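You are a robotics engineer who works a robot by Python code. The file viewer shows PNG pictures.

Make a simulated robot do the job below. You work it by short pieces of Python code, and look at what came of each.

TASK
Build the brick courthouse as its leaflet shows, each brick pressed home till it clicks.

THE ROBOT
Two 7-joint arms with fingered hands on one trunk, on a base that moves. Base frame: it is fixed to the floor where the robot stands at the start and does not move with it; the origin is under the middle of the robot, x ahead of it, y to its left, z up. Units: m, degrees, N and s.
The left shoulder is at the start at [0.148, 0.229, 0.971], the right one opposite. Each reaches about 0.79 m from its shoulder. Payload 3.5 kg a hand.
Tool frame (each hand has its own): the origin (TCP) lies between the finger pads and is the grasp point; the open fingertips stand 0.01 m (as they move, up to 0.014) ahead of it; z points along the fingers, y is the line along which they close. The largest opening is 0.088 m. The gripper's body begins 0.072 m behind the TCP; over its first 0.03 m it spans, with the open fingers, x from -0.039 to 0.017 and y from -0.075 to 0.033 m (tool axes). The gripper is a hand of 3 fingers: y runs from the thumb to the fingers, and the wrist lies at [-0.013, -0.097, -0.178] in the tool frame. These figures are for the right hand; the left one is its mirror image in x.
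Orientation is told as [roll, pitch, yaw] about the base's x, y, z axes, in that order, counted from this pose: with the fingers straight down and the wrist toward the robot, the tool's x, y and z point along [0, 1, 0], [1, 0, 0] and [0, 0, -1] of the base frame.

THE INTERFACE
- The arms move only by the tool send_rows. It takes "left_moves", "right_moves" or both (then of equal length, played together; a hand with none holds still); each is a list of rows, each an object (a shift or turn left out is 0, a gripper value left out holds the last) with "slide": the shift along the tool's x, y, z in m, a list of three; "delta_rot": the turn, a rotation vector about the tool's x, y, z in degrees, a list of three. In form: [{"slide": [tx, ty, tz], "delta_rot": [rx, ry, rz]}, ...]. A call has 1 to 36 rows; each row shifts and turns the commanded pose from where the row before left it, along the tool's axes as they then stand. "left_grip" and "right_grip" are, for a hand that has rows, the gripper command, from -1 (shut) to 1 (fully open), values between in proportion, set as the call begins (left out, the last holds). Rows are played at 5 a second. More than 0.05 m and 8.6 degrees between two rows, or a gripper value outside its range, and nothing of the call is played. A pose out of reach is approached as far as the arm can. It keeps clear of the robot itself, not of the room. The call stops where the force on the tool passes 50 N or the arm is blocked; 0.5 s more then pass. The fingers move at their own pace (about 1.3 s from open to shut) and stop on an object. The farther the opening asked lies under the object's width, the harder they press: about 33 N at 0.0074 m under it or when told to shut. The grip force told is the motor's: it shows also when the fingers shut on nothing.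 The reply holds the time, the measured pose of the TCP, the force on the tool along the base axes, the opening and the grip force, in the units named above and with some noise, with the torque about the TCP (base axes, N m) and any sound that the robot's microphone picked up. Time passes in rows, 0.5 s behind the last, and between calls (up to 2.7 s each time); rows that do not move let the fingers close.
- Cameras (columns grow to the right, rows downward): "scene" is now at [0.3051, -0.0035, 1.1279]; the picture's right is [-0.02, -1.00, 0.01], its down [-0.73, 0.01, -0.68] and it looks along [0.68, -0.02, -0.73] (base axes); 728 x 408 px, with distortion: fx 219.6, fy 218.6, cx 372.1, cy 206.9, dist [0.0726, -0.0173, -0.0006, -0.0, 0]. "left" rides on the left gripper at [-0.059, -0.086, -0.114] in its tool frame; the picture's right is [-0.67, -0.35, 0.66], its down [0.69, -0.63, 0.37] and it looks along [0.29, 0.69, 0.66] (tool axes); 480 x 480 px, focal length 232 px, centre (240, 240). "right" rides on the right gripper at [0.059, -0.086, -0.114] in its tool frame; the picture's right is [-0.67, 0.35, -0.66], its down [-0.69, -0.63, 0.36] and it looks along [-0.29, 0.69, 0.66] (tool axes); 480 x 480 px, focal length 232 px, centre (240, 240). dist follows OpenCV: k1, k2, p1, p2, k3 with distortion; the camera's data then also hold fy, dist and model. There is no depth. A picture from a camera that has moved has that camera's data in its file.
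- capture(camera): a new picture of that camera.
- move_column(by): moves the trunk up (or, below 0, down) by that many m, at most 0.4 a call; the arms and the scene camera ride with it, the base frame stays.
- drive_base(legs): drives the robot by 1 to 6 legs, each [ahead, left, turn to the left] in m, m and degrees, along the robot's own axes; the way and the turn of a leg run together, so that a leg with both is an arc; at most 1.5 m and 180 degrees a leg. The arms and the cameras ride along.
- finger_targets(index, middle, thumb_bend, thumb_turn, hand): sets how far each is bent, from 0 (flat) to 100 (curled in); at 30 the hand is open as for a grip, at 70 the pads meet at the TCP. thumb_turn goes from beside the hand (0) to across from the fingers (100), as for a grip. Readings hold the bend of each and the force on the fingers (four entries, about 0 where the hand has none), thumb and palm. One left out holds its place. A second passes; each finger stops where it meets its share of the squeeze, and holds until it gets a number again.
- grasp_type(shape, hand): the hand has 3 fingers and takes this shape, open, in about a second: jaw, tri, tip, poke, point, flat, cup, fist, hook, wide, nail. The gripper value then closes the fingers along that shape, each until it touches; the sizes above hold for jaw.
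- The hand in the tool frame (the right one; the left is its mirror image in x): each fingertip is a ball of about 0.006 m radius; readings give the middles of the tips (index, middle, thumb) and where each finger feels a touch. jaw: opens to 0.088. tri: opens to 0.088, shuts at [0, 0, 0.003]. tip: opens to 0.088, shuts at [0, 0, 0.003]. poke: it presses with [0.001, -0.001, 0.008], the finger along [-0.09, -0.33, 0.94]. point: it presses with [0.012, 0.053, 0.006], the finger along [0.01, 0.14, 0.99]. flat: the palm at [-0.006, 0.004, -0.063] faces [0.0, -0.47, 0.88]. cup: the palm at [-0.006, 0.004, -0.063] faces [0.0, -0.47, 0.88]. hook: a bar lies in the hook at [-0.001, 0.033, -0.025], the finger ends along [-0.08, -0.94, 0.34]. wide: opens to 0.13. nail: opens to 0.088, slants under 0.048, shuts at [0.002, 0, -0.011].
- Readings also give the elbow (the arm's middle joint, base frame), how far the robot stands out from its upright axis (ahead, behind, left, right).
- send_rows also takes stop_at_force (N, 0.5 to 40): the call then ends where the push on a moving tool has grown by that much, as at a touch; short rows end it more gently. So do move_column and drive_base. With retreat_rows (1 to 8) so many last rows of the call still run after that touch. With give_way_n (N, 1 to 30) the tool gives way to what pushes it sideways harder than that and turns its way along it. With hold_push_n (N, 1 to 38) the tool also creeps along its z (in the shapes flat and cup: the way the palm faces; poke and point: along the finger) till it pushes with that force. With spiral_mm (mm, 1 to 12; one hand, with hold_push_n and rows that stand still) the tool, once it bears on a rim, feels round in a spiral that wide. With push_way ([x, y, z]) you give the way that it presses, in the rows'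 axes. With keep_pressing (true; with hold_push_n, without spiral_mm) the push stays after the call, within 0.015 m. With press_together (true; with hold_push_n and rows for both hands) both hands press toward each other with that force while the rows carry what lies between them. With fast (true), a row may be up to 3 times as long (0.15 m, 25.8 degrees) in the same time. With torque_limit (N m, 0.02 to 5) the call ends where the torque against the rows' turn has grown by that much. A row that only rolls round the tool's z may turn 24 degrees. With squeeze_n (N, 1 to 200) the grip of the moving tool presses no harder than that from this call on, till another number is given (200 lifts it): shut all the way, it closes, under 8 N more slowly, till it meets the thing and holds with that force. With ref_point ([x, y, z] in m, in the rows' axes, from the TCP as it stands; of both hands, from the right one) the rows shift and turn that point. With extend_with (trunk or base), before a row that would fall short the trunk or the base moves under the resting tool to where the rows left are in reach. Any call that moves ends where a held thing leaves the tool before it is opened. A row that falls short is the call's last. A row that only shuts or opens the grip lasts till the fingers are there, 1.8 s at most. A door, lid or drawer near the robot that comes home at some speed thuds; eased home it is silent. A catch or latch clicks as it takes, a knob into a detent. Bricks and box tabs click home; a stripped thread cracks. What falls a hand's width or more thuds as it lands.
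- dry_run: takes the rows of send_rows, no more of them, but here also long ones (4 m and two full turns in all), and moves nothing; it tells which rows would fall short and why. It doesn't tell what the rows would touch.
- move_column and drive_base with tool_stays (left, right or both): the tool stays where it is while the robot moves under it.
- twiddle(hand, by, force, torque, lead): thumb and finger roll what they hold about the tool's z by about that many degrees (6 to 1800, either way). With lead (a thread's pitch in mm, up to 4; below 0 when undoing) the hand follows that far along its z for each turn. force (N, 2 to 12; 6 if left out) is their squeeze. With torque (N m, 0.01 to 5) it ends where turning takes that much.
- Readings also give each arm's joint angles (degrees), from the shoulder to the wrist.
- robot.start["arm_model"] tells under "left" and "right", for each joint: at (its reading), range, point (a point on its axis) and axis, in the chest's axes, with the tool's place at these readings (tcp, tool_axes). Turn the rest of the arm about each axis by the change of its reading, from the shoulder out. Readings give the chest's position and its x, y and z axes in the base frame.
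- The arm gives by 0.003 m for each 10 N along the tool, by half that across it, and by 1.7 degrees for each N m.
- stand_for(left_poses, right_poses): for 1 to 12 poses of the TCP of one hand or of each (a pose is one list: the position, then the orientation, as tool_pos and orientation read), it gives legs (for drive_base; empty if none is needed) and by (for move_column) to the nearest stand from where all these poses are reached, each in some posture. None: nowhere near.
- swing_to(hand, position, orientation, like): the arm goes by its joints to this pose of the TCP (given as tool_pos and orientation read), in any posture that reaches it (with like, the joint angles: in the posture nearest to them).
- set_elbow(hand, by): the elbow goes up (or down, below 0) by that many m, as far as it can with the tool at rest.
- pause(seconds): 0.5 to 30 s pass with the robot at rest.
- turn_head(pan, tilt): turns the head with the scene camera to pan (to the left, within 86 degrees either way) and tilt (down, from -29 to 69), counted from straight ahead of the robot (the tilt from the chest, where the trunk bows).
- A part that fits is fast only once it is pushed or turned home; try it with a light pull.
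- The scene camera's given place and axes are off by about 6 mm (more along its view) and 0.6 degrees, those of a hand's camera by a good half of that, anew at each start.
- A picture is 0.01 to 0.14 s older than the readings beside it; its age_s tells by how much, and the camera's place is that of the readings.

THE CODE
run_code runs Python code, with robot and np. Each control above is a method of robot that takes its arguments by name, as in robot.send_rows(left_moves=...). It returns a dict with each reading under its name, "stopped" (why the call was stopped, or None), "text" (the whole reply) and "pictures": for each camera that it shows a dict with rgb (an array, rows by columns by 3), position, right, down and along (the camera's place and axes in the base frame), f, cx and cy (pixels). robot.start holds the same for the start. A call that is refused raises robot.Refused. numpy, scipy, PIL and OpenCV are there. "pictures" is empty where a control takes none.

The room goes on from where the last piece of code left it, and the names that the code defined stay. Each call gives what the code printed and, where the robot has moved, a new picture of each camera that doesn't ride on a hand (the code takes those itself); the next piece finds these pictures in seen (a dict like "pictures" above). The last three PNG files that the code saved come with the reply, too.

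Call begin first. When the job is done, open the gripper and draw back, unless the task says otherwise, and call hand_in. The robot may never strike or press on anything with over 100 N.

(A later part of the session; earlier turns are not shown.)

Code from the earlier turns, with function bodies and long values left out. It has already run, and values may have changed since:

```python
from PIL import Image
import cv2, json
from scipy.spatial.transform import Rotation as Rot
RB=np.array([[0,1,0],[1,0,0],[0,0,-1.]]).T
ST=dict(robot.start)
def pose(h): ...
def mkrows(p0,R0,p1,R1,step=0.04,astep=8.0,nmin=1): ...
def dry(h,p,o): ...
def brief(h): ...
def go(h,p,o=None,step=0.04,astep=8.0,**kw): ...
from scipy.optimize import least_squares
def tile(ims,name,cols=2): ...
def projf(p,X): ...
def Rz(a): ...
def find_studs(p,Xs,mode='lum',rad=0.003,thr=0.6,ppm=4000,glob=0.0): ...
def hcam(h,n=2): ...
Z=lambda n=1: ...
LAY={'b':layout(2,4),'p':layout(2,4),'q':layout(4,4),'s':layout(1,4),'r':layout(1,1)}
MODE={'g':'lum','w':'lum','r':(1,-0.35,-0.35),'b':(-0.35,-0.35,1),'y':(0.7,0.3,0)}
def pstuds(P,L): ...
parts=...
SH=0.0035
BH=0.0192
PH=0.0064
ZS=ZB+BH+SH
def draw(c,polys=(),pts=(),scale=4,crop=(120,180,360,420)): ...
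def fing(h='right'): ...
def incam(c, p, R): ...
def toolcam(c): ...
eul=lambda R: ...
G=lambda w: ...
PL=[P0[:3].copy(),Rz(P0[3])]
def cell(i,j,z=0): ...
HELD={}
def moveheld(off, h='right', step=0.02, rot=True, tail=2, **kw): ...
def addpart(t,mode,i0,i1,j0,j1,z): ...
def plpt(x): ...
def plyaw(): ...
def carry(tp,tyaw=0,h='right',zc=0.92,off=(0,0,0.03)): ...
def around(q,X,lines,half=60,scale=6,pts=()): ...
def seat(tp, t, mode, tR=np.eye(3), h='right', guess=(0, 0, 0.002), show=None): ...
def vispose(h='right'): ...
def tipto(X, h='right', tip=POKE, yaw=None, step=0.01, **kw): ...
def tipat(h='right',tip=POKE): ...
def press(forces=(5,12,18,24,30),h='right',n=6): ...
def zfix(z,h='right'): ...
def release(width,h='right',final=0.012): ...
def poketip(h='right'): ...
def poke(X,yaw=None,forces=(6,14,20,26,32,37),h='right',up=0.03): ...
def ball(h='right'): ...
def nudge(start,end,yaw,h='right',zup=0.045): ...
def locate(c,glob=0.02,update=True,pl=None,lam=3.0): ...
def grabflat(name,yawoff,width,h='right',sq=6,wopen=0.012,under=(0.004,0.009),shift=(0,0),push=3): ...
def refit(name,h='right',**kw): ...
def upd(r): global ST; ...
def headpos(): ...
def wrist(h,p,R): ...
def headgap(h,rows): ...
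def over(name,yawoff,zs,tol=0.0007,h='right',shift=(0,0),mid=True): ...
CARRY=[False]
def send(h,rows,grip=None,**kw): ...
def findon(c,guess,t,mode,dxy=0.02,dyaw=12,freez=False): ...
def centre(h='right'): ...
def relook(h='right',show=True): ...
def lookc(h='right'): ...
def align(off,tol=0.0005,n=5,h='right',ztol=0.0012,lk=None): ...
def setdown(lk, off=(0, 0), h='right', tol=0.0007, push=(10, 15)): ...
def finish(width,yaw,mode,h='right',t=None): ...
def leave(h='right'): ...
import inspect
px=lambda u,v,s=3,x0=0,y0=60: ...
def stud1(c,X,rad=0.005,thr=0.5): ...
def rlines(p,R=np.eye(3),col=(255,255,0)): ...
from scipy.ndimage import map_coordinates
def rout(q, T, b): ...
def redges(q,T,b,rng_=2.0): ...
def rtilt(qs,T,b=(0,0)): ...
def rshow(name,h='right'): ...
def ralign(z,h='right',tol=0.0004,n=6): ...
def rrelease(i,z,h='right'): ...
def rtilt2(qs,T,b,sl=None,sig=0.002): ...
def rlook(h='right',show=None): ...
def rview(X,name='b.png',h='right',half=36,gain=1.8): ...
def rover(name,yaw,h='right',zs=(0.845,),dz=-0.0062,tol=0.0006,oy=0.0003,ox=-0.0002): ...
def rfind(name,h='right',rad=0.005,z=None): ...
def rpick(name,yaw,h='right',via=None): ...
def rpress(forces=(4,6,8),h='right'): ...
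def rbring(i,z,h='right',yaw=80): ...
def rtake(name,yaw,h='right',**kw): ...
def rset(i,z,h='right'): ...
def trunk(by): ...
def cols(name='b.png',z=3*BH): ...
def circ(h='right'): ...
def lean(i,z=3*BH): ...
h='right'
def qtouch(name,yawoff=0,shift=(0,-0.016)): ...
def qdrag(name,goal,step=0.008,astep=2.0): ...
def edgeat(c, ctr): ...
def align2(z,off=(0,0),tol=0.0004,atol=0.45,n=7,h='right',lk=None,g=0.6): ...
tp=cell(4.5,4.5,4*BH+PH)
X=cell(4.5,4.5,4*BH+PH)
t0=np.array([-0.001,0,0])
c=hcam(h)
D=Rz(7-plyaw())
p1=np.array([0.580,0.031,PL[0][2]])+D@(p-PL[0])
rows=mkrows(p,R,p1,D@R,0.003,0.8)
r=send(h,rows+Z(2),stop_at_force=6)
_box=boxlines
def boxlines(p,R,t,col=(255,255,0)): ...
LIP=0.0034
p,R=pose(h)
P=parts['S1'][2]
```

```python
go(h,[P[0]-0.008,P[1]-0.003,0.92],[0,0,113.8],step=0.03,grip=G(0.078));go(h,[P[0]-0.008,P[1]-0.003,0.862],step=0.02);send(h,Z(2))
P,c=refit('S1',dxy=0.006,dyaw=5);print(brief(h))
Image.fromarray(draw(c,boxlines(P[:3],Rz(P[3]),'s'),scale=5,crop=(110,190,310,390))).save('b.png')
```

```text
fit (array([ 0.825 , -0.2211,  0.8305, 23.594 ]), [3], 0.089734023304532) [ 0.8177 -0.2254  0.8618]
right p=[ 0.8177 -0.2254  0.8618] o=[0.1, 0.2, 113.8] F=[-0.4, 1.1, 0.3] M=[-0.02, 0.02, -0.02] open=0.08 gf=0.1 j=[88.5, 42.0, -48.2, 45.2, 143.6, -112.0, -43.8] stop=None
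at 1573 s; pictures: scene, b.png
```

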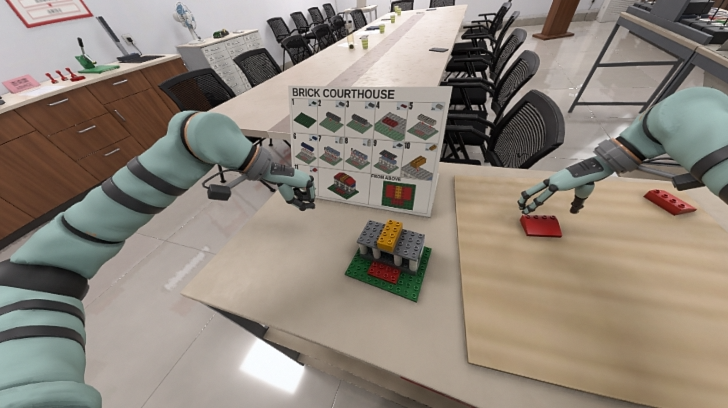

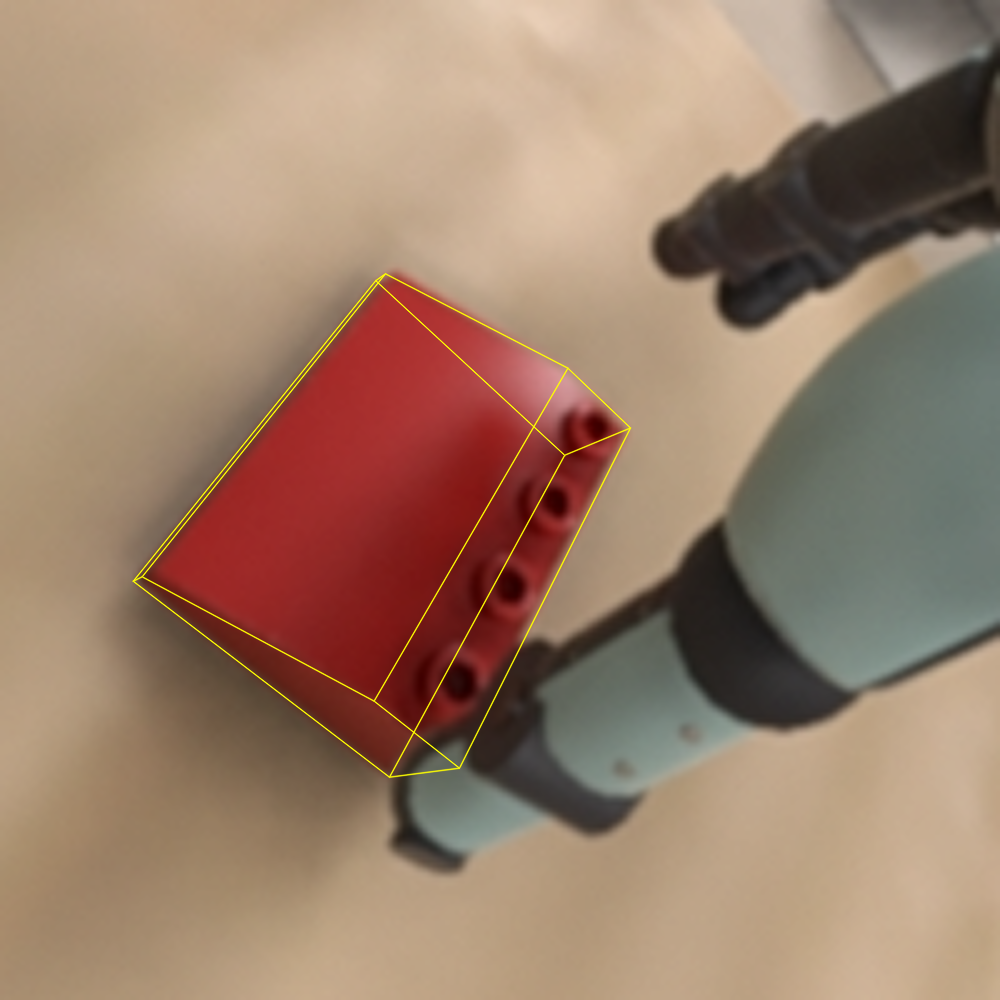

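```python
def smodel(lip):
    pr=np.array([[0.0079,-SH],[-0.008,-SH],[-0.0399,-SH-BH+lip],[-0.0399,-SH-BH],[0.0079,-SH-BH]]);W=0.0319
    V=np.array([[x,y,z] for y in(-W,W) for x,z in pr]);N=[]
    for k in range(5):
        d=pr[(k+1)%5]-pr[k];n=np.array([d[1],0,-d[0]]);N.append(n/np.linalg.norm(n))
    N+=[np.array([0,-1.,0]),np.array([0,1.,0])]
    Eg=[(k,k+5,(k-1)%5,k) for k in range(5)]+[(k+5*s,(k+1)%5+5*s,k,5+s) for s in(0,1) for k in range(5)]
    return V,N,Eg
def ssamp(q,p,R,lip):
    V,N,Eg=smodel(lip);cam=R.T@(q['position']-p);S=[]
    for a,b,f1,f2 in Eg:
        if (N[f1]@(cam-V[a])>0)!=(N[f2]@(cam-V[a])>0):
            L=np.linalg.norm(V[b]-V[a]);n=int(L/0.003)
            if n>=2:S+=[(a,b,t) for t in(np.arange(n)+0.5)/n if 0.002<t*L<L-0.002]
    return S
def sproj(q,p,R,lip,S):
    V=smodel(lip)[0];A=np.array([V[a]+(V[b]-V[a])*t for a,b,t in S]);D=np.array([V[b]-V[a] for a,b,t in S])
    uv=projf(q,A@R.T+p);t=projf(q,(A+D*1e-3)@R.T+p)-uv;t/=np.linalg.norm(t,axis=1)[:,None];n=t[:,::-1]*[1,-1]
    n*=np.sign(((uv-projf(q,R@[-0.012,0,-0.015]+p))*n).sum(1))[:,None];return uv,n
def sfit(qs,p,R,fitlip=False,rgs=(4,2,1.25),tiltsig=2.0,zsig=0.01):
    p=np.array(p,float);p00=p.copy();R00=R.copy();lip=LIP;gr=0.2
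    for rg in rgs:
        O=[];PT=[]
        for q in qs:
            f=np.asarray(q['rgb']).astype(float);g=f[...,0]-0.75*f[...,1]-0.45*f[...,2];S=ssamp(q,p,R,lip);uv,n=sproj(q,p,R,lip,S);s=np.arange(-rg-2,rg+2.01,0.25);Sk=[];M=[]
            for k in range(len(S)):
                if uv[k].min()<8 or uv[k].max()>471:continue
                pr=map_coordinates(g,(uv[k]+s[:,None]*n[k])[:,::-1].T,order=1,mode='nearest');d=pr[:-8]-pr[8:];j=d[3:-3].argmax()+3
                if d[j]>14 and abs(s[j+4])<rg and pr[j]>22:Sk.append(S[k]);M.append(uv[k]+n[k]*(s[j+4]+np.clip(0.25*(d[j-2]-d[j+2])/(d[j-2]-2*d[j]+d[j+2]-1e-9),-0.5,0.5)))
            O.append((Sk,np.array(M)))
            o=find_studs(incam(q,p,R),LAY['s'],MODE['r'],0.0012+rg*0.0004,0.65);PT.append(o)
        def f(x):
            R2=R@Rot.from_rotvec(x[3:6]).as_matrix();p2=p+x[:3];l=x[7] if fitlip else LIP;r=[]
            for q,(Sk,M),o in zip(qs,O,PT):
                if Sk:uv,n=sproj(q,p2,R2,l,Sk);r+=list(((uv-M)*n).sum(1)+x[6])
                for a in o:r+=list((projf(q,R2@LAY['s'][a[0]]+p2)-a[1])*1.2)
            return np.r_[r,Rot.from_matrix(R2@R00.T).as_rotvec()[:2]/np.radians(tiltsig)*0.1,(p2[2]-p00[2])/zsig*0.2,(x[6]-SGROW)*8,(x[7]-LIP)*10]
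        s=least_squares(f,np.r_[np.zeros(6),gr,lip],loss='cauchy' if rg<3 else 'soft_l1',f_scale=0.3,x_scale=[1e-3]*3+[1e-2]*3+[1,1e-3])
        p=p+s.x[:3];R=R@Rot.from_rotvec(s.x[3:6]).as_matrix();gr=s.x[6];lip=s.x[7] if fitlip else LIP
    return p,R,dict(n=[(len(a[0]),len(o)) for a,o in zip(O,PT)],e=round(float(np.median(np.abs(s.fun[:-5]))),2),g=round(gr,2),lip=round(lip,4)),O
SGROW=0.0;LIP=0.0064
r=sfit([c],P[:3],Rz(P[3]),fitlip=True,tiltsig=0.1,zsig=0.0005);print(r[0],eul(r[1]),r[2])
im=draw(c,boxlines(r[0],r[1],'s'),scale=5,crop=(110,190,310,390))
for m in r[3][0][1]:cv2.circle(im,tuple(int(t) for t in np.round((m-[110,190]+0.5)*5-0.5)),2,(0,255,255),-1)
Image.fromarray(im).save('c.png')
```

```text
[ 0.8249 -0.2214  0.8309] [-0.11 -0.01 23.62] {'n': [(16, 4)], 'e': 0.1, 'g': np.float64(-0.45), 'lip': np.float64(0.006)}
at 1573 s; pictures: c.png
```

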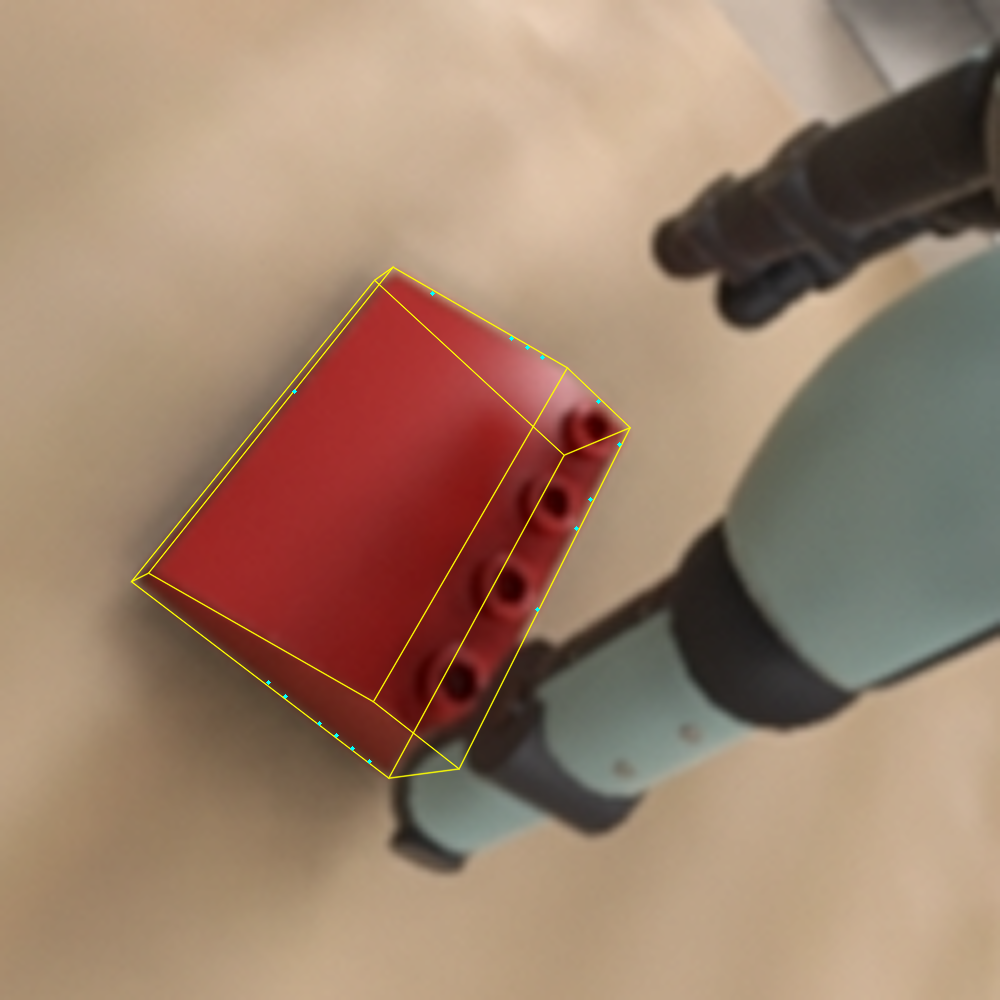

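```python
LIP=0.0055
def sfind(name,h='right',rad=0.003):
    c=hcam(h,3);P=np.array(parts[name][2])
    o=find_studs(c,pstuds(P,LAY['s']),MODE['r'],rad,0.65)
    if len(o)>=2:
        A=np.array([LAY['s'][a[0]][:2] for a in o]);B=np.array([a[3][:2] for a in o])
        if len(o)>=3:
            d=np.polyfit(A[:,1],B,1)[0];P[3]=P[3]+(np.degrees(np.arctan2(-d[0],d[1]))-P[3]+180)%360-180
        P[:2]=(B-A@Rz(P[3])[:2,:2].T).mean(0);parts[name]=('s','r',list(P))
    print(name,P,len(o),c['tp']);return P,c
def stake(name,yawoff,sh,h='right'):
    P=np.array(parts[name][2]);tg=lambda P:P[:2]+Rz(P[3])[:2,:2]@[sh,0]
    for z in(0.845,0.8225):
        r=go(h,[*tg(P),z],[0,0,P[3]+yawoff],step=0.004,stop_at_force=4)
        if r['stopped']:print(fing(h));return None
        send(h,Z(2));P,c=sfind(name,h)
    d=np.r_[tg(P),0.8225]-c['tp']
    if np.abs(d).max()>0.001:go(h,c['tp']+0.7*d);send(h,Z(2));P,c=sfind(name,h)
    U=c['R']@RB.T;p0=U.T@(P[:3]-c['tp']);R0_=U.T@Rz(P[3]);print('before closing',p0*1000,eul(R0_))
    for w in(0.070,0.066,0.062,0.058,0.053): send(h,Z(2),grip=G(w),squeeze_n=9)
    print(brief(h),fing(h));send(h,[{'slide':[0,0,-0.003]}]*3+Z(3));print(fing(h))
    HELD[h]=dict(t='s',mode=MODE['r'],p=p0,R=R0_,name=name);q=toolcam(hcam(h,3))
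    o=find_studs(incam(q,p0,R0_),LAY['s'],MODE['r'],0.003,0.6);print([(a[0],((a[3]-LAY['s'][a[0]])*1000).round(1)) for a in o])
    Image.fromarray(draw(q,boxlines(p0,R0_,'s'),scale=5,crop=(130,170,330,370))).save('b.png');return True
ok=stake('S1',90,-0.009)
```

```text
S1 [ 0.8251 -0.2215  0.8305 23.6169] 3 [ 0.8169 -0.2238  0.8429]
S1 [ 0.8252 -0.2212  0.8305 23.6169] 2 [ 0.8169 -0.2267  0.8237]
S1 [ 0.825  -0.2225  0.8305 23.6169] 2 [ 0.8173 -0.2238  0.8208]
before closing [-1.8782 -7.5712  9.6736] [  0.     0.2  -89.78]
right p=[ 0.8173 -0.2239  0.8208] o=[-0.2, 0.0, 113.4] F=[0.8, -0.6, -0.2] M=[0.01, -0.01, -0.01] open=0.0661 gf=9.3 j=[84.7, 40.4, -47.4, 45.1, 139.3, -107.5, -48.0] stop=None ff=[1.5, 4.5, 0.0, 0.1, 6.0, 0.1] tips=[[0.0057, 0.0382, 0.0052], [-0.0102, 0.0356, 0.0034], [0.0008, -0.0349, 0.0037]] touch=[[0.0049, 0.0333, 0.0019], [-0.0095, 0.0334, 0.0033], [-0.0001, -0.0317, 0.0033]]
ff=[1.6, 4.4, 0.0, 0.0, 5.8, 0.0] tips=[[0.0057, 0.0382, 0.0052], [-0.0102, 0.0356, 0.0034], [0.0008, -0.0349, 0.0037]] touch=[[0.0051, 0.0337, 0.0018], [-0.0094, 0.0327, 0.0031], [0.0001, -0.0308, 0.0031]]
[(1, array([-0.1,  1.8,  0. ])), (2, array([0.8, 1.7, 0. ])), (3, array([1.3, 1.6, 0. ]))]
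at 1585 s; pictures: scene, b.png
```

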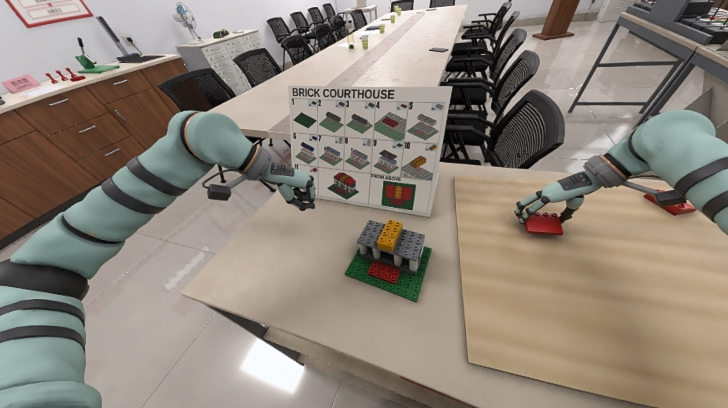

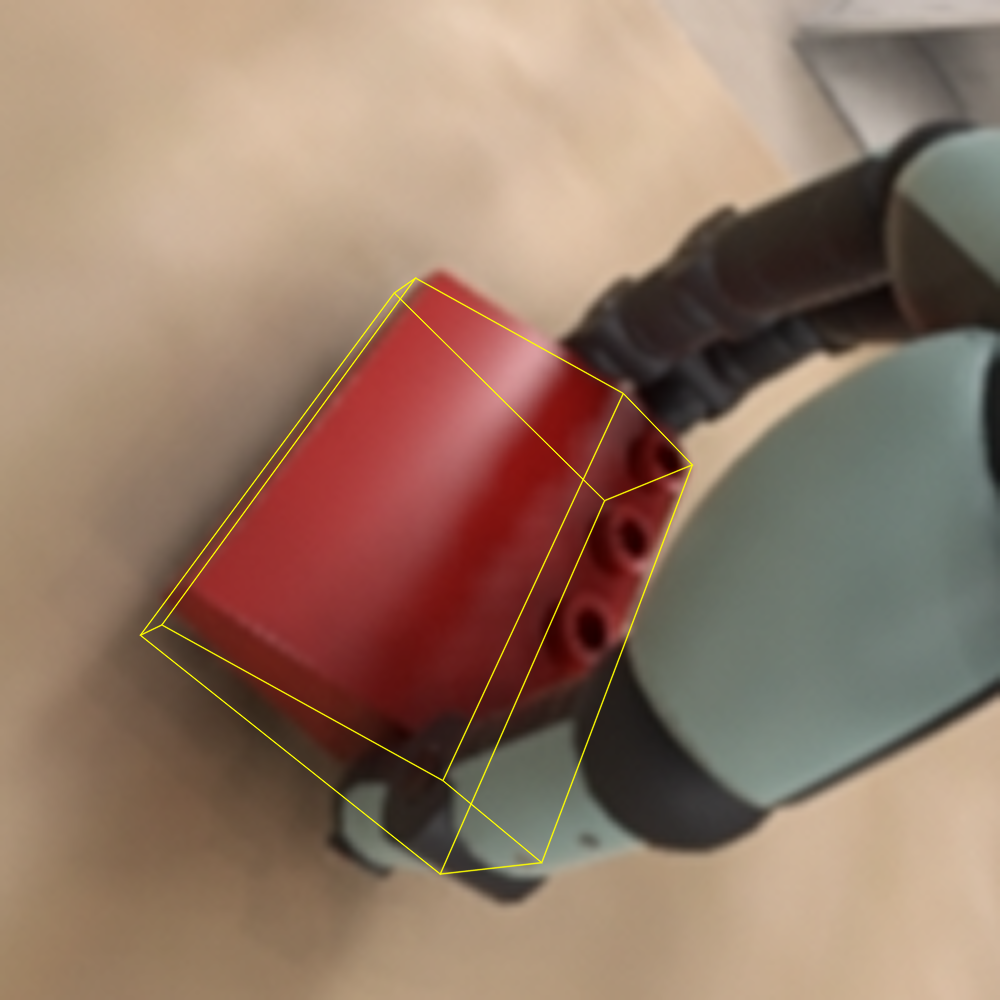

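```python
def sedge(q,p,R,lip,rg):
    # all visible edges with a red side; measured on the red fraction, half-way level
    f=np.asarray(q['rgb']).astype(float)/255;f=f**2.2;g=(f[...,0]-1.0*f[...,1])/(f.sum(2)+0.004);return g
def sfit(qs,p,R,rgs=(5,2.5,1.5),tiltsig=4.0,zsig=0.01,ew=1.0):
    p=np.array(p,float);p00=p.copy();R00=R.copy();gr=SGROW
    for rg in rgs:
        O=[];PT=[]
        for q in qs:
            f=np.asarray(q['rgb']).astype(float);g=100*(f[...,0]-f[...,1])/(f[...,0]+f[...,1]+10);S=ssamp(q,p,R,LIP);uv,n=sproj(q,p,R,LIP,S);s=np.arange(-rg-2,rg+2.01,0.25);Sk=[];M=[]
            for k in range(len(S)):
                if uv[k].min()<8 or uv[k].max()>471:continue
                pr=map_coordinates(g,(uv[k]+s[:,None]*n[k])[:,::-1].T,order=1,mode='nearest');d=pr[:-8]-pr[8:];j=d[3:-3].argmax()+3
                if d[j]>9 and abs(s[j+4])<rg and pr[j]>20 and pr[min(j+11,len(pr)-1)]<22:Sk.append(S[k]);M.append(uv[k]+n[k]*(s[j+4]+np.clip(0.25*(d[j-2]-d[j+2])/(d[j-2]-2*d[j]+d[j+2]-1e-9),-0.5,0.5)))
            O.append((Sk,np.array(M)))
            o=find_studs(incam(q,p,R),LAY['s'],MODE['r'],0.001+rg*0.0005,0.65);PT.append(o)
        def f(x):
            R2=R@Rot.from_rotvec(x[3:6]).as_matrix();p2=p+x[:3];r=[]
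            for q,(Sk,M),o in zip(qs,O,PT):
                if Sk:uv,n=sproj(q,p2,R2,LIP,Sk);r+=list((((uv-M)*n).sum(1)+x[6])*ew*0.5)
                for a in o:r+=list((projf(q,R2@LAY['s'][a[0]]+p2)-a[1])*1.2)
            return np.r_[r,Rot.from_matrix(R2@R00.T).as_rotvec()[:2]/np.radians(tiltsig)*0.1,(p2[2]-p00[2])/zsig*0.2,(x[6]-SGROW)*3]
        s=least_squares(f,np.r_[np.zeros(6),gr],loss='cauchy' if rg<3 else 'soft_l1',f_scale=0.3,x_scale=[1e-3]*3+[1e-2]*3+[1])
        p=p+s.x[:3];R=R@Rot.from_rotvec(s.x[3:6]).as_matrix();gr=s.x[6]
    return p,R,dict(n=[(len(a[0]),len(o)) for a,o in zip(O,PT)],e=round(float(np.median(np.abs(s.fun[:-4]))),2),g=round(float(gr),2)),O
def sdraw(q,r,k=0,extra=[],half=80,scale=5):
    X=r[0]+r[1]@[-0.015,0,-0.012];im=around(q,X,boxlines(r[0],r[1],'s')+extra,half,scale);u,v=projf(q,X);u=int(np.clip(u,half,480-half));v=int(np.clip(v,half,480-half))
    for m in r[3][k][1]:cv2.circle(im,tuple(int(t) for t in np.round((m-[u-half,v-half]+0.5)*scale-0.5)),2,(0,255,255),-1)
    return im
SGROW=-0.5
r0=sfit([c],P[:3],Rz(P[3]),zsig=0.001);print('on the board',r0[0],eul(r0[1]),r0[2])
H=HELD[h];q=toolcam(hcam(h,3));r=sfit([q],H['p']+[0.001,0,0],H['R']@Rz(-2),rgs=(7,5,2.5,1.5),zsig=0.002);print(r[0]*1000,eul(r[1]@H['R'].T),r[2])
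tile([sdraw(c,r0),sdraw(q,r)],'c.png')
```

```text
on the board [ 0.8248 -0.2219  0.8317] [ 0.2  -0.89 23.46] {'n': [(49, 4)], 'e': 0.08, 'g': -0.98}
[ 0.2875 -8.3284  9.0621] [ 0.9  -1.15 -2.24] {'n': [(10, 3)], 'e': 0.1, 'g': -0.46}
at 1585 s; pictures: c.png
```

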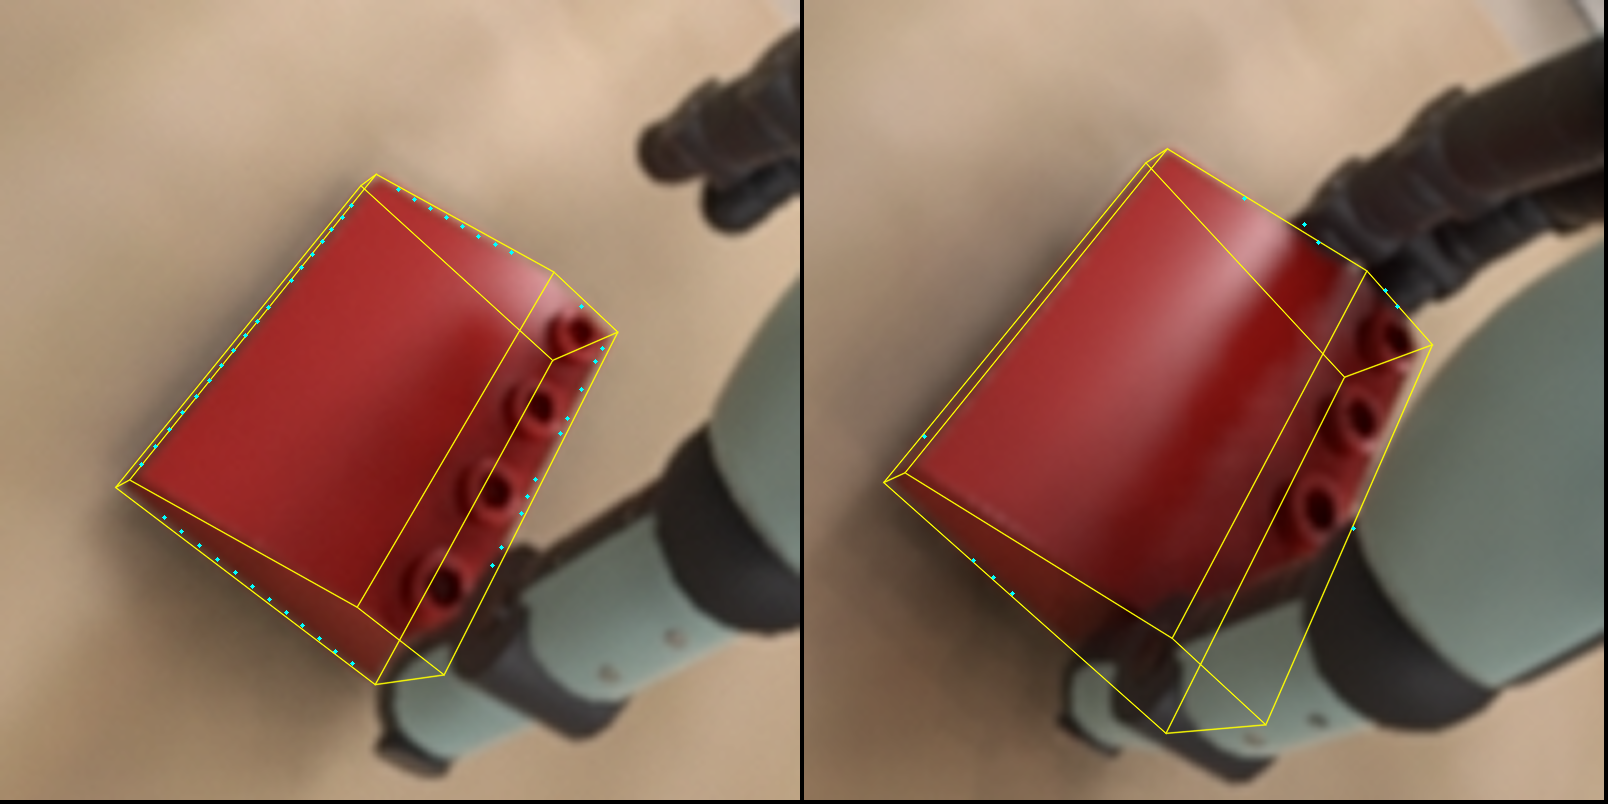

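```python
src=inspect.getsource(sfit).replace("g=100*(f[...,0]-f[...,1])/(f[...,0]+f[...,1]+10)","g=100*(f[...,0]-2*f[...,1]+f[...,2])/(f[...,0]+f[...,1]+10)").replace("pr[j]>20 and pr[min(j+11,len(pr)-1)]<22","pr[j]>14 and pr[min(j+11,len(pr)-1)]<15")
exec(src);SGROW=-0.7
r0=sfit([c],P[:3],Rz(P[3]),zsig=0.001);print('on the board',r0[0],eul(r0[1]),r0[2])
r=sfit([q],r[0],r[1],zsig=0.002);print(r[0]*1000,eul(r[1]@H['R'].T),r[2]);H['p'],H['R']=r[:2];CARRY[0]=True
def slook(h='right',show=None):
    H=HELD[h];c=hcam(h,3);cl=hcam('left',3);pl=locate(c);pll=locate(cl,update=False);qs=[incam(c,*pl[:2]),incam(cl,*pll[:2])]
    U=c['R']@RB.T;r=sfit(qs,pl[1].T@(c['tp']+U@H['p']-pl[0]),pl[1].T@U@H['R'],rgs=(4,2,1.5))
    H.update(c=c,pl=pl,pp=r[0],Rp=r[1],pb=pl[0]+pl[1]@r[0],Rb=pl[1]@r[1],qs=qs,r=r);H['p']=U.T@(H['pb']-c['tp']);H['R']=U.T@H['Rb']
    e=r[0]-H['tp'];a=eul(r[1]@H['tR'].T);print(f"err mm {(e*1000).round(1)} deg {a} {r[2]} hand {(H['p']*1000).round(1)} {eul(H['R']@H['tR'].T)} plate n={pl[2]},{pll[2]} F={ST[h+'_ft_force']}")
    if show:sshow(show)
    return e,a
def sshow(name,h='right'):
    H=HELD[h];L=boxlines(H['tp'],H['tR'],'s',(255,0,255));tile([sdraw(q,H['r'],k,L,*a) for k,(q,a) in enumerate(zip(H['qs'],((80,5),(80,5))))],name)
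go('left',[0.605,0.215,0.905],[0,0,-68],step=0.02,astep=6)
send(h,[{'slide':[0,0,-0.02]}]*6);go(h,[0.70,-0.10,0.955],[0,0,50],step=0.03,astep=6)
if carry(cell(3,4.5,4*BH+PH),-90,zc=0.955,off=(0,0.004,0.032)):
    slook();slook(show='b.png')
```

```text
on the board [ 0.8249 -0.2215  0.8311] [ 0.35 -1.1  23.51] {'n': [(46, 4)], 'e': 0.08, 'g': -0.76}
[ 0.2838 -8.3681  8.9912] [ 1.51 -1.54 -1.56] {'n': [(13, 3)], 'e': 0.11, 'g': -0.66}
right p=[0.5893 0.0692 0.9178] o=[-1.6, 1.5, 8.2] F=[-0.1, 0.8, 0.7] M=[0.0, -0.03, 0.01] open=0.0589 gf=8.6 j=[125.1, 12.1, -84.2, 82.4, 107.1, -106.5, 135.7] stop=None
err mm [-0.4  5.  34. ] deg [-1.05 -1.47 -1.95] {'n': [(39, 2), (50, 1)], 'e': 0.21, 'g': -0.64} hand [ 0.3 -7.5  9.5] [ 0.6  -2.72 -3.18] plate n=34,32 F=[-0.1, 0.8, 0.7]
err mm [-0.3  5.  34. ] deg [-0.93 -1.4  -1.89] {'n': [(39, 2), (51, 1)], 'e': 0.19, 'g': -0.64} hand [ 0.3 -7.5  9.5] [ 0.71 -2.66 -3.11] plate n=34,32 F=[-0.1, 0.8, 0.7]
at 1595 s; pictures: scene, b.png
```

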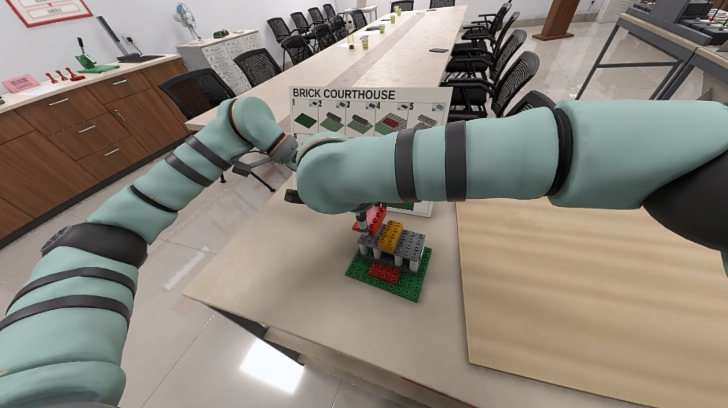

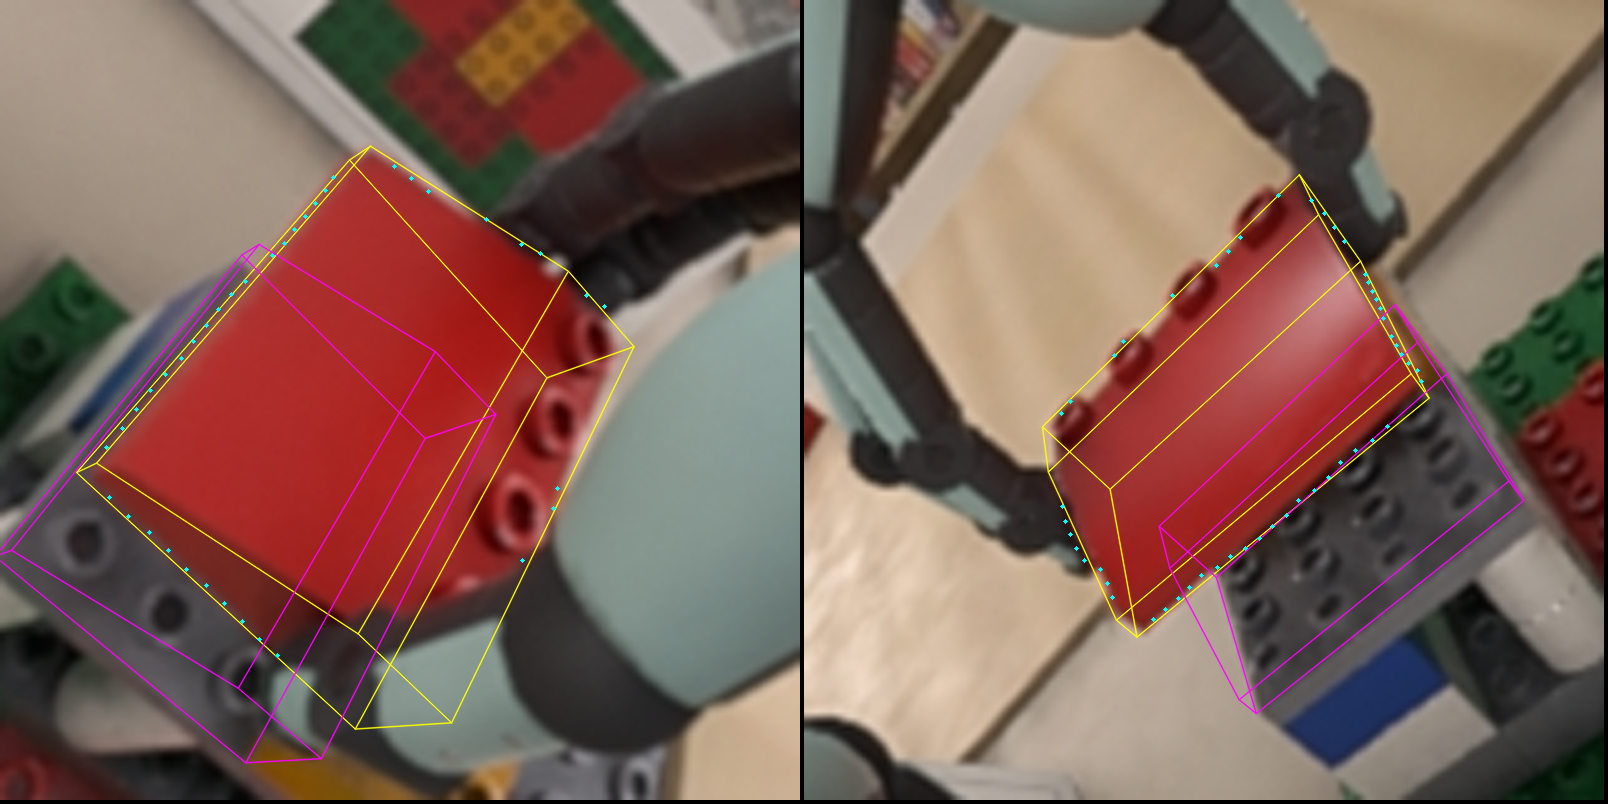

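```python
moveheld([0,0.003,0.024],step=0.005);slook()
r=moveheld([0,0.002,0.011],step=0.004,stop_at_force=4,rot=False);print(r['stopped']);slook(show='c.png')
ok=align2(0.0066,off=(0,0.0002),lk=slook);print(ok);sshow('b.png')
```

```text
err mm [-0.4  3.1 23.6] deg [0.59 0.14 0.66] {'n': [(38, 2), (46, 1)], 'e': 0.2, 'g': -0.52} hand [-0.  -7.2  9.6] [ 1.37 -2.78 -2.37] plate n=34,29 F=[-0.9, 0.3, 0.8]
None
err mm [1.3 1.4 8.8] deg [-2.38  1.77  0.15] {'n': [(40, 3), (57, 2)], 'e': 0.19, 'g': 0.05} hand [ 1.  -7.5  8.5] [-1.5  -1.14 -2.87] plate n=32,28 F=[0.4, 0.6, 0.2]
err mm [0.8 1.8 9.2] deg [-2.88  1.39  0.23] {'n': [(42, 3), (52, 2)], 'e': 0.19, 'g': -0.06} hand [ 0.4 -7.2  8.9] [-2.   -1.51 -2.8 ] plate n=33,28 F=[0.4, 0.6, 0.2]
err mm [0.9 0.2 7.4] deg [-0.97  1.9  -0.61] {'n': [(38, 3), (54, 3)], 'e': 0.16, 'g': 0.35} hand [ 1.2 -7.2  8.9] [-2.49  0.2  -3.67] plate n=33,29 F=[-0.2, -0.1, 0.7]
err mm [-1.4  0.4  8. ] deg [-0.77  0.06  0.67] {'n': [(41, 3), (50, 3)], 'e': 0.19, 'g': 0.26} hand [ 0.5 -7.2  9.3] [-2.98 -0.27 -2.86] plate n=35,27 F=[0.4, 0.2, 0.8]
err mm [0.4 0.1 7.7] deg [-0.43  0.64 -0.46] {'n': [(39, 3), (53, 4)], 'e': 0.17, 'g': 0.19} hand [ 0.9 -7.1  9.4] [-2.64  0.21 -3.47] plate n=35,28 F=[-0.6, 0.3, -0.1]
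err mm [0.4 0.3 8.4] deg [-0.72  0.56 -0.44] {'n': [(39, 3), (52, 4)], 'e': 0.15, 'g': 0.27} hand [ 0.9 -7.   9.5] [-2.95  0.59 -3.77] plate n=32,26 F=[-0.8, 1.2, -0.2]
err mm [-0.1  0.1  7.1] deg [ 0.64 -0.28  0.55] {'n': [(36, 3), (52, 4)], 'e': 0.18, 'g': 0.21} hand [ 0.8 -7.9  9.2] [-1.65 -0.3  -3.26] plate n=35,28 F=[0.1, 0.0, 0.0]
err mm [-0.5 -0.   6.9] deg [ 0.1   0.42 -0.57] {'n': [(39, 3), (53, 4)], 'e': 0.19, 'g': 0.2} hand [ 0.6 -7.6  9.8] [-2.    0.28 -3.83] plate n=34,28 F=[0.6, -0.3, 0.8]
err mm [-0.7  0.2  6.8] deg [ 0.03 -1.32  0.42] {'n': [(41, 3), (52, 3)], 'e': 0.19, 'g': 0.01} hand [-0.  -7.3  9.3] [-2.1  -1.51 -3.25] plate n=35,27 F=[-0.6, 0.3, -0.3]
False
at 1603 s; pictures: scene, c.png, b.png
```

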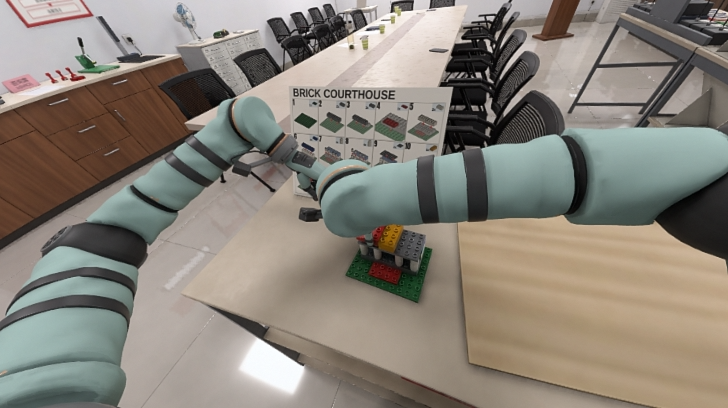

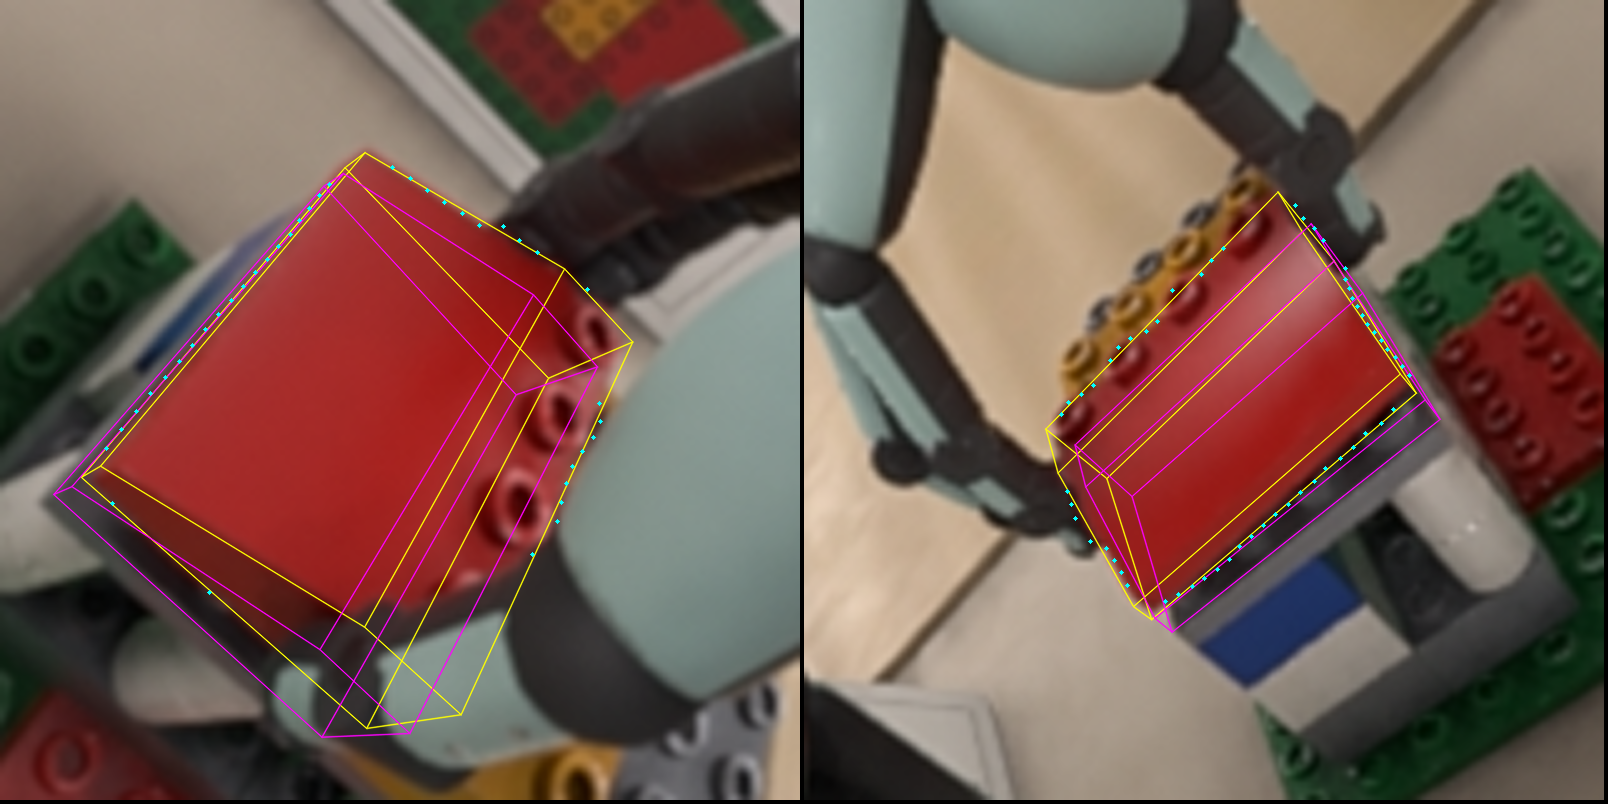

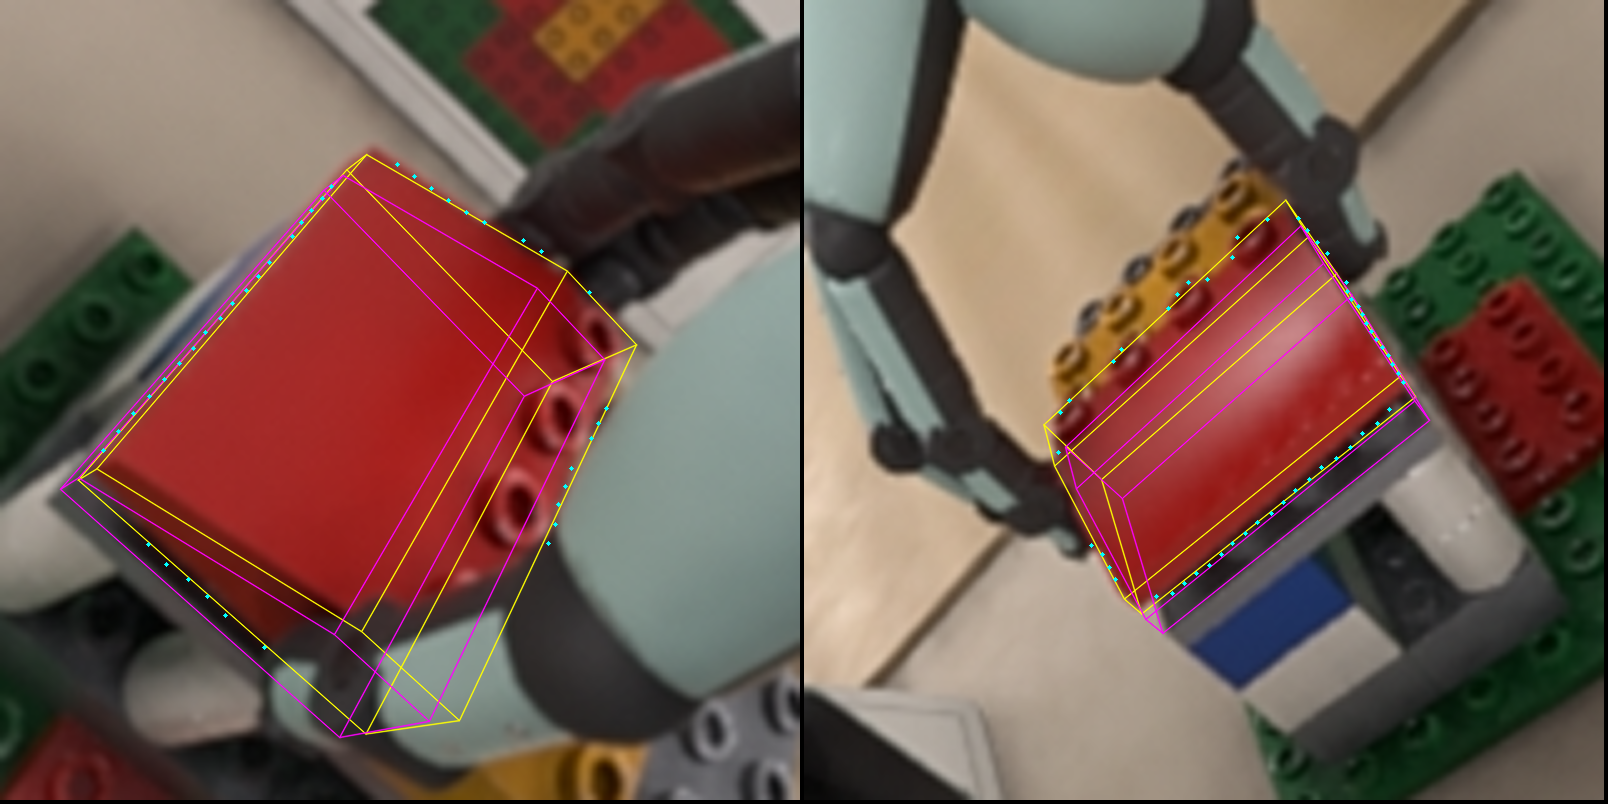

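```python
def slevel(qs,tp,tR,z=0.0035,free=False):
    O=[]
    for q in qs:
        for a in find_studs(incam(q,tp+[0,0,z],tR),LAY['s'],MODE['r'],0.0025,0.62):O.append((q,a[0],a[1],a[2]))
    def f(x):
        R2=Rz(x[3])@Rot.from_rotvec([0,x[4],0],degrees=True).as_matrix()@tR
        return np.r_[np.concatenate([projf(q,tp+x[:3]+R2@LAY['s'][k])-uv for q,k,uv,s in O]),(x[2]-z)/0.002*0.1,x[4]*(0.05 if free else 0.4)]
    s=least_squares(f,[0,0,z,0,0],loss='soft_l1',f_scale=0.2,x_scale=[1e-3]*3+[1,1])
    print('  studs: err mm',(s.x[:3]*1000).round(1),'yaw,pitch',s.x[3:].round(2),'n',[sum(o[0] is q for o in O) for q in qs],'e',np.sqrt(np.mean(s.fun[:-2]**2)).round(2));return s.x
print(slevel(H['qs'],H['tp'],H['tR'],0.0068))
send(h,Z(6),hold_push_n=3.5);slook(show='b.png');x=slevel(H['qs'],H['tp'],H['tR']);print(fing())
```

```text
studs: err mm [-0.2 -0.5  6.8] yaw,pitch [1.51 0.14] n [3, 4] e 0.23
[-0.0002 -0.0005  0.0068  1.5109  0.1399]
err mm [-0.1  2.2  4.8] deg [-5.14 -0.79  1.71] {'n': [(48, 3), (51, 4)], 'e': 0.18, 'g': -0.2} hand [ 0.3 -5.5 11. ] [-7.19 -0.86 -1.88] plate n=35,31 F=[0.2, 0.4, 3.7]
  studs: err mm [0.1 0.8 4.5] yaw,pitch [1.71 0.16] n [3, 4] e 0.28
ff=[2.3, 6.3, 0.0, 0.0, 8.3, 0.0] tips=[[0.0053, 0.0376, 0.0033], [-0.0095, 0.0359, 0.0012], [0.0008, -0.0352, 0.0022]] touch=[[0.0038, 0.0327, 0.004], [-0.0088, 0.0328, 0.0012], [-0.0001, -0.0315, 0.0017]]
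at 1604 s; pictures: scene, b.png
```

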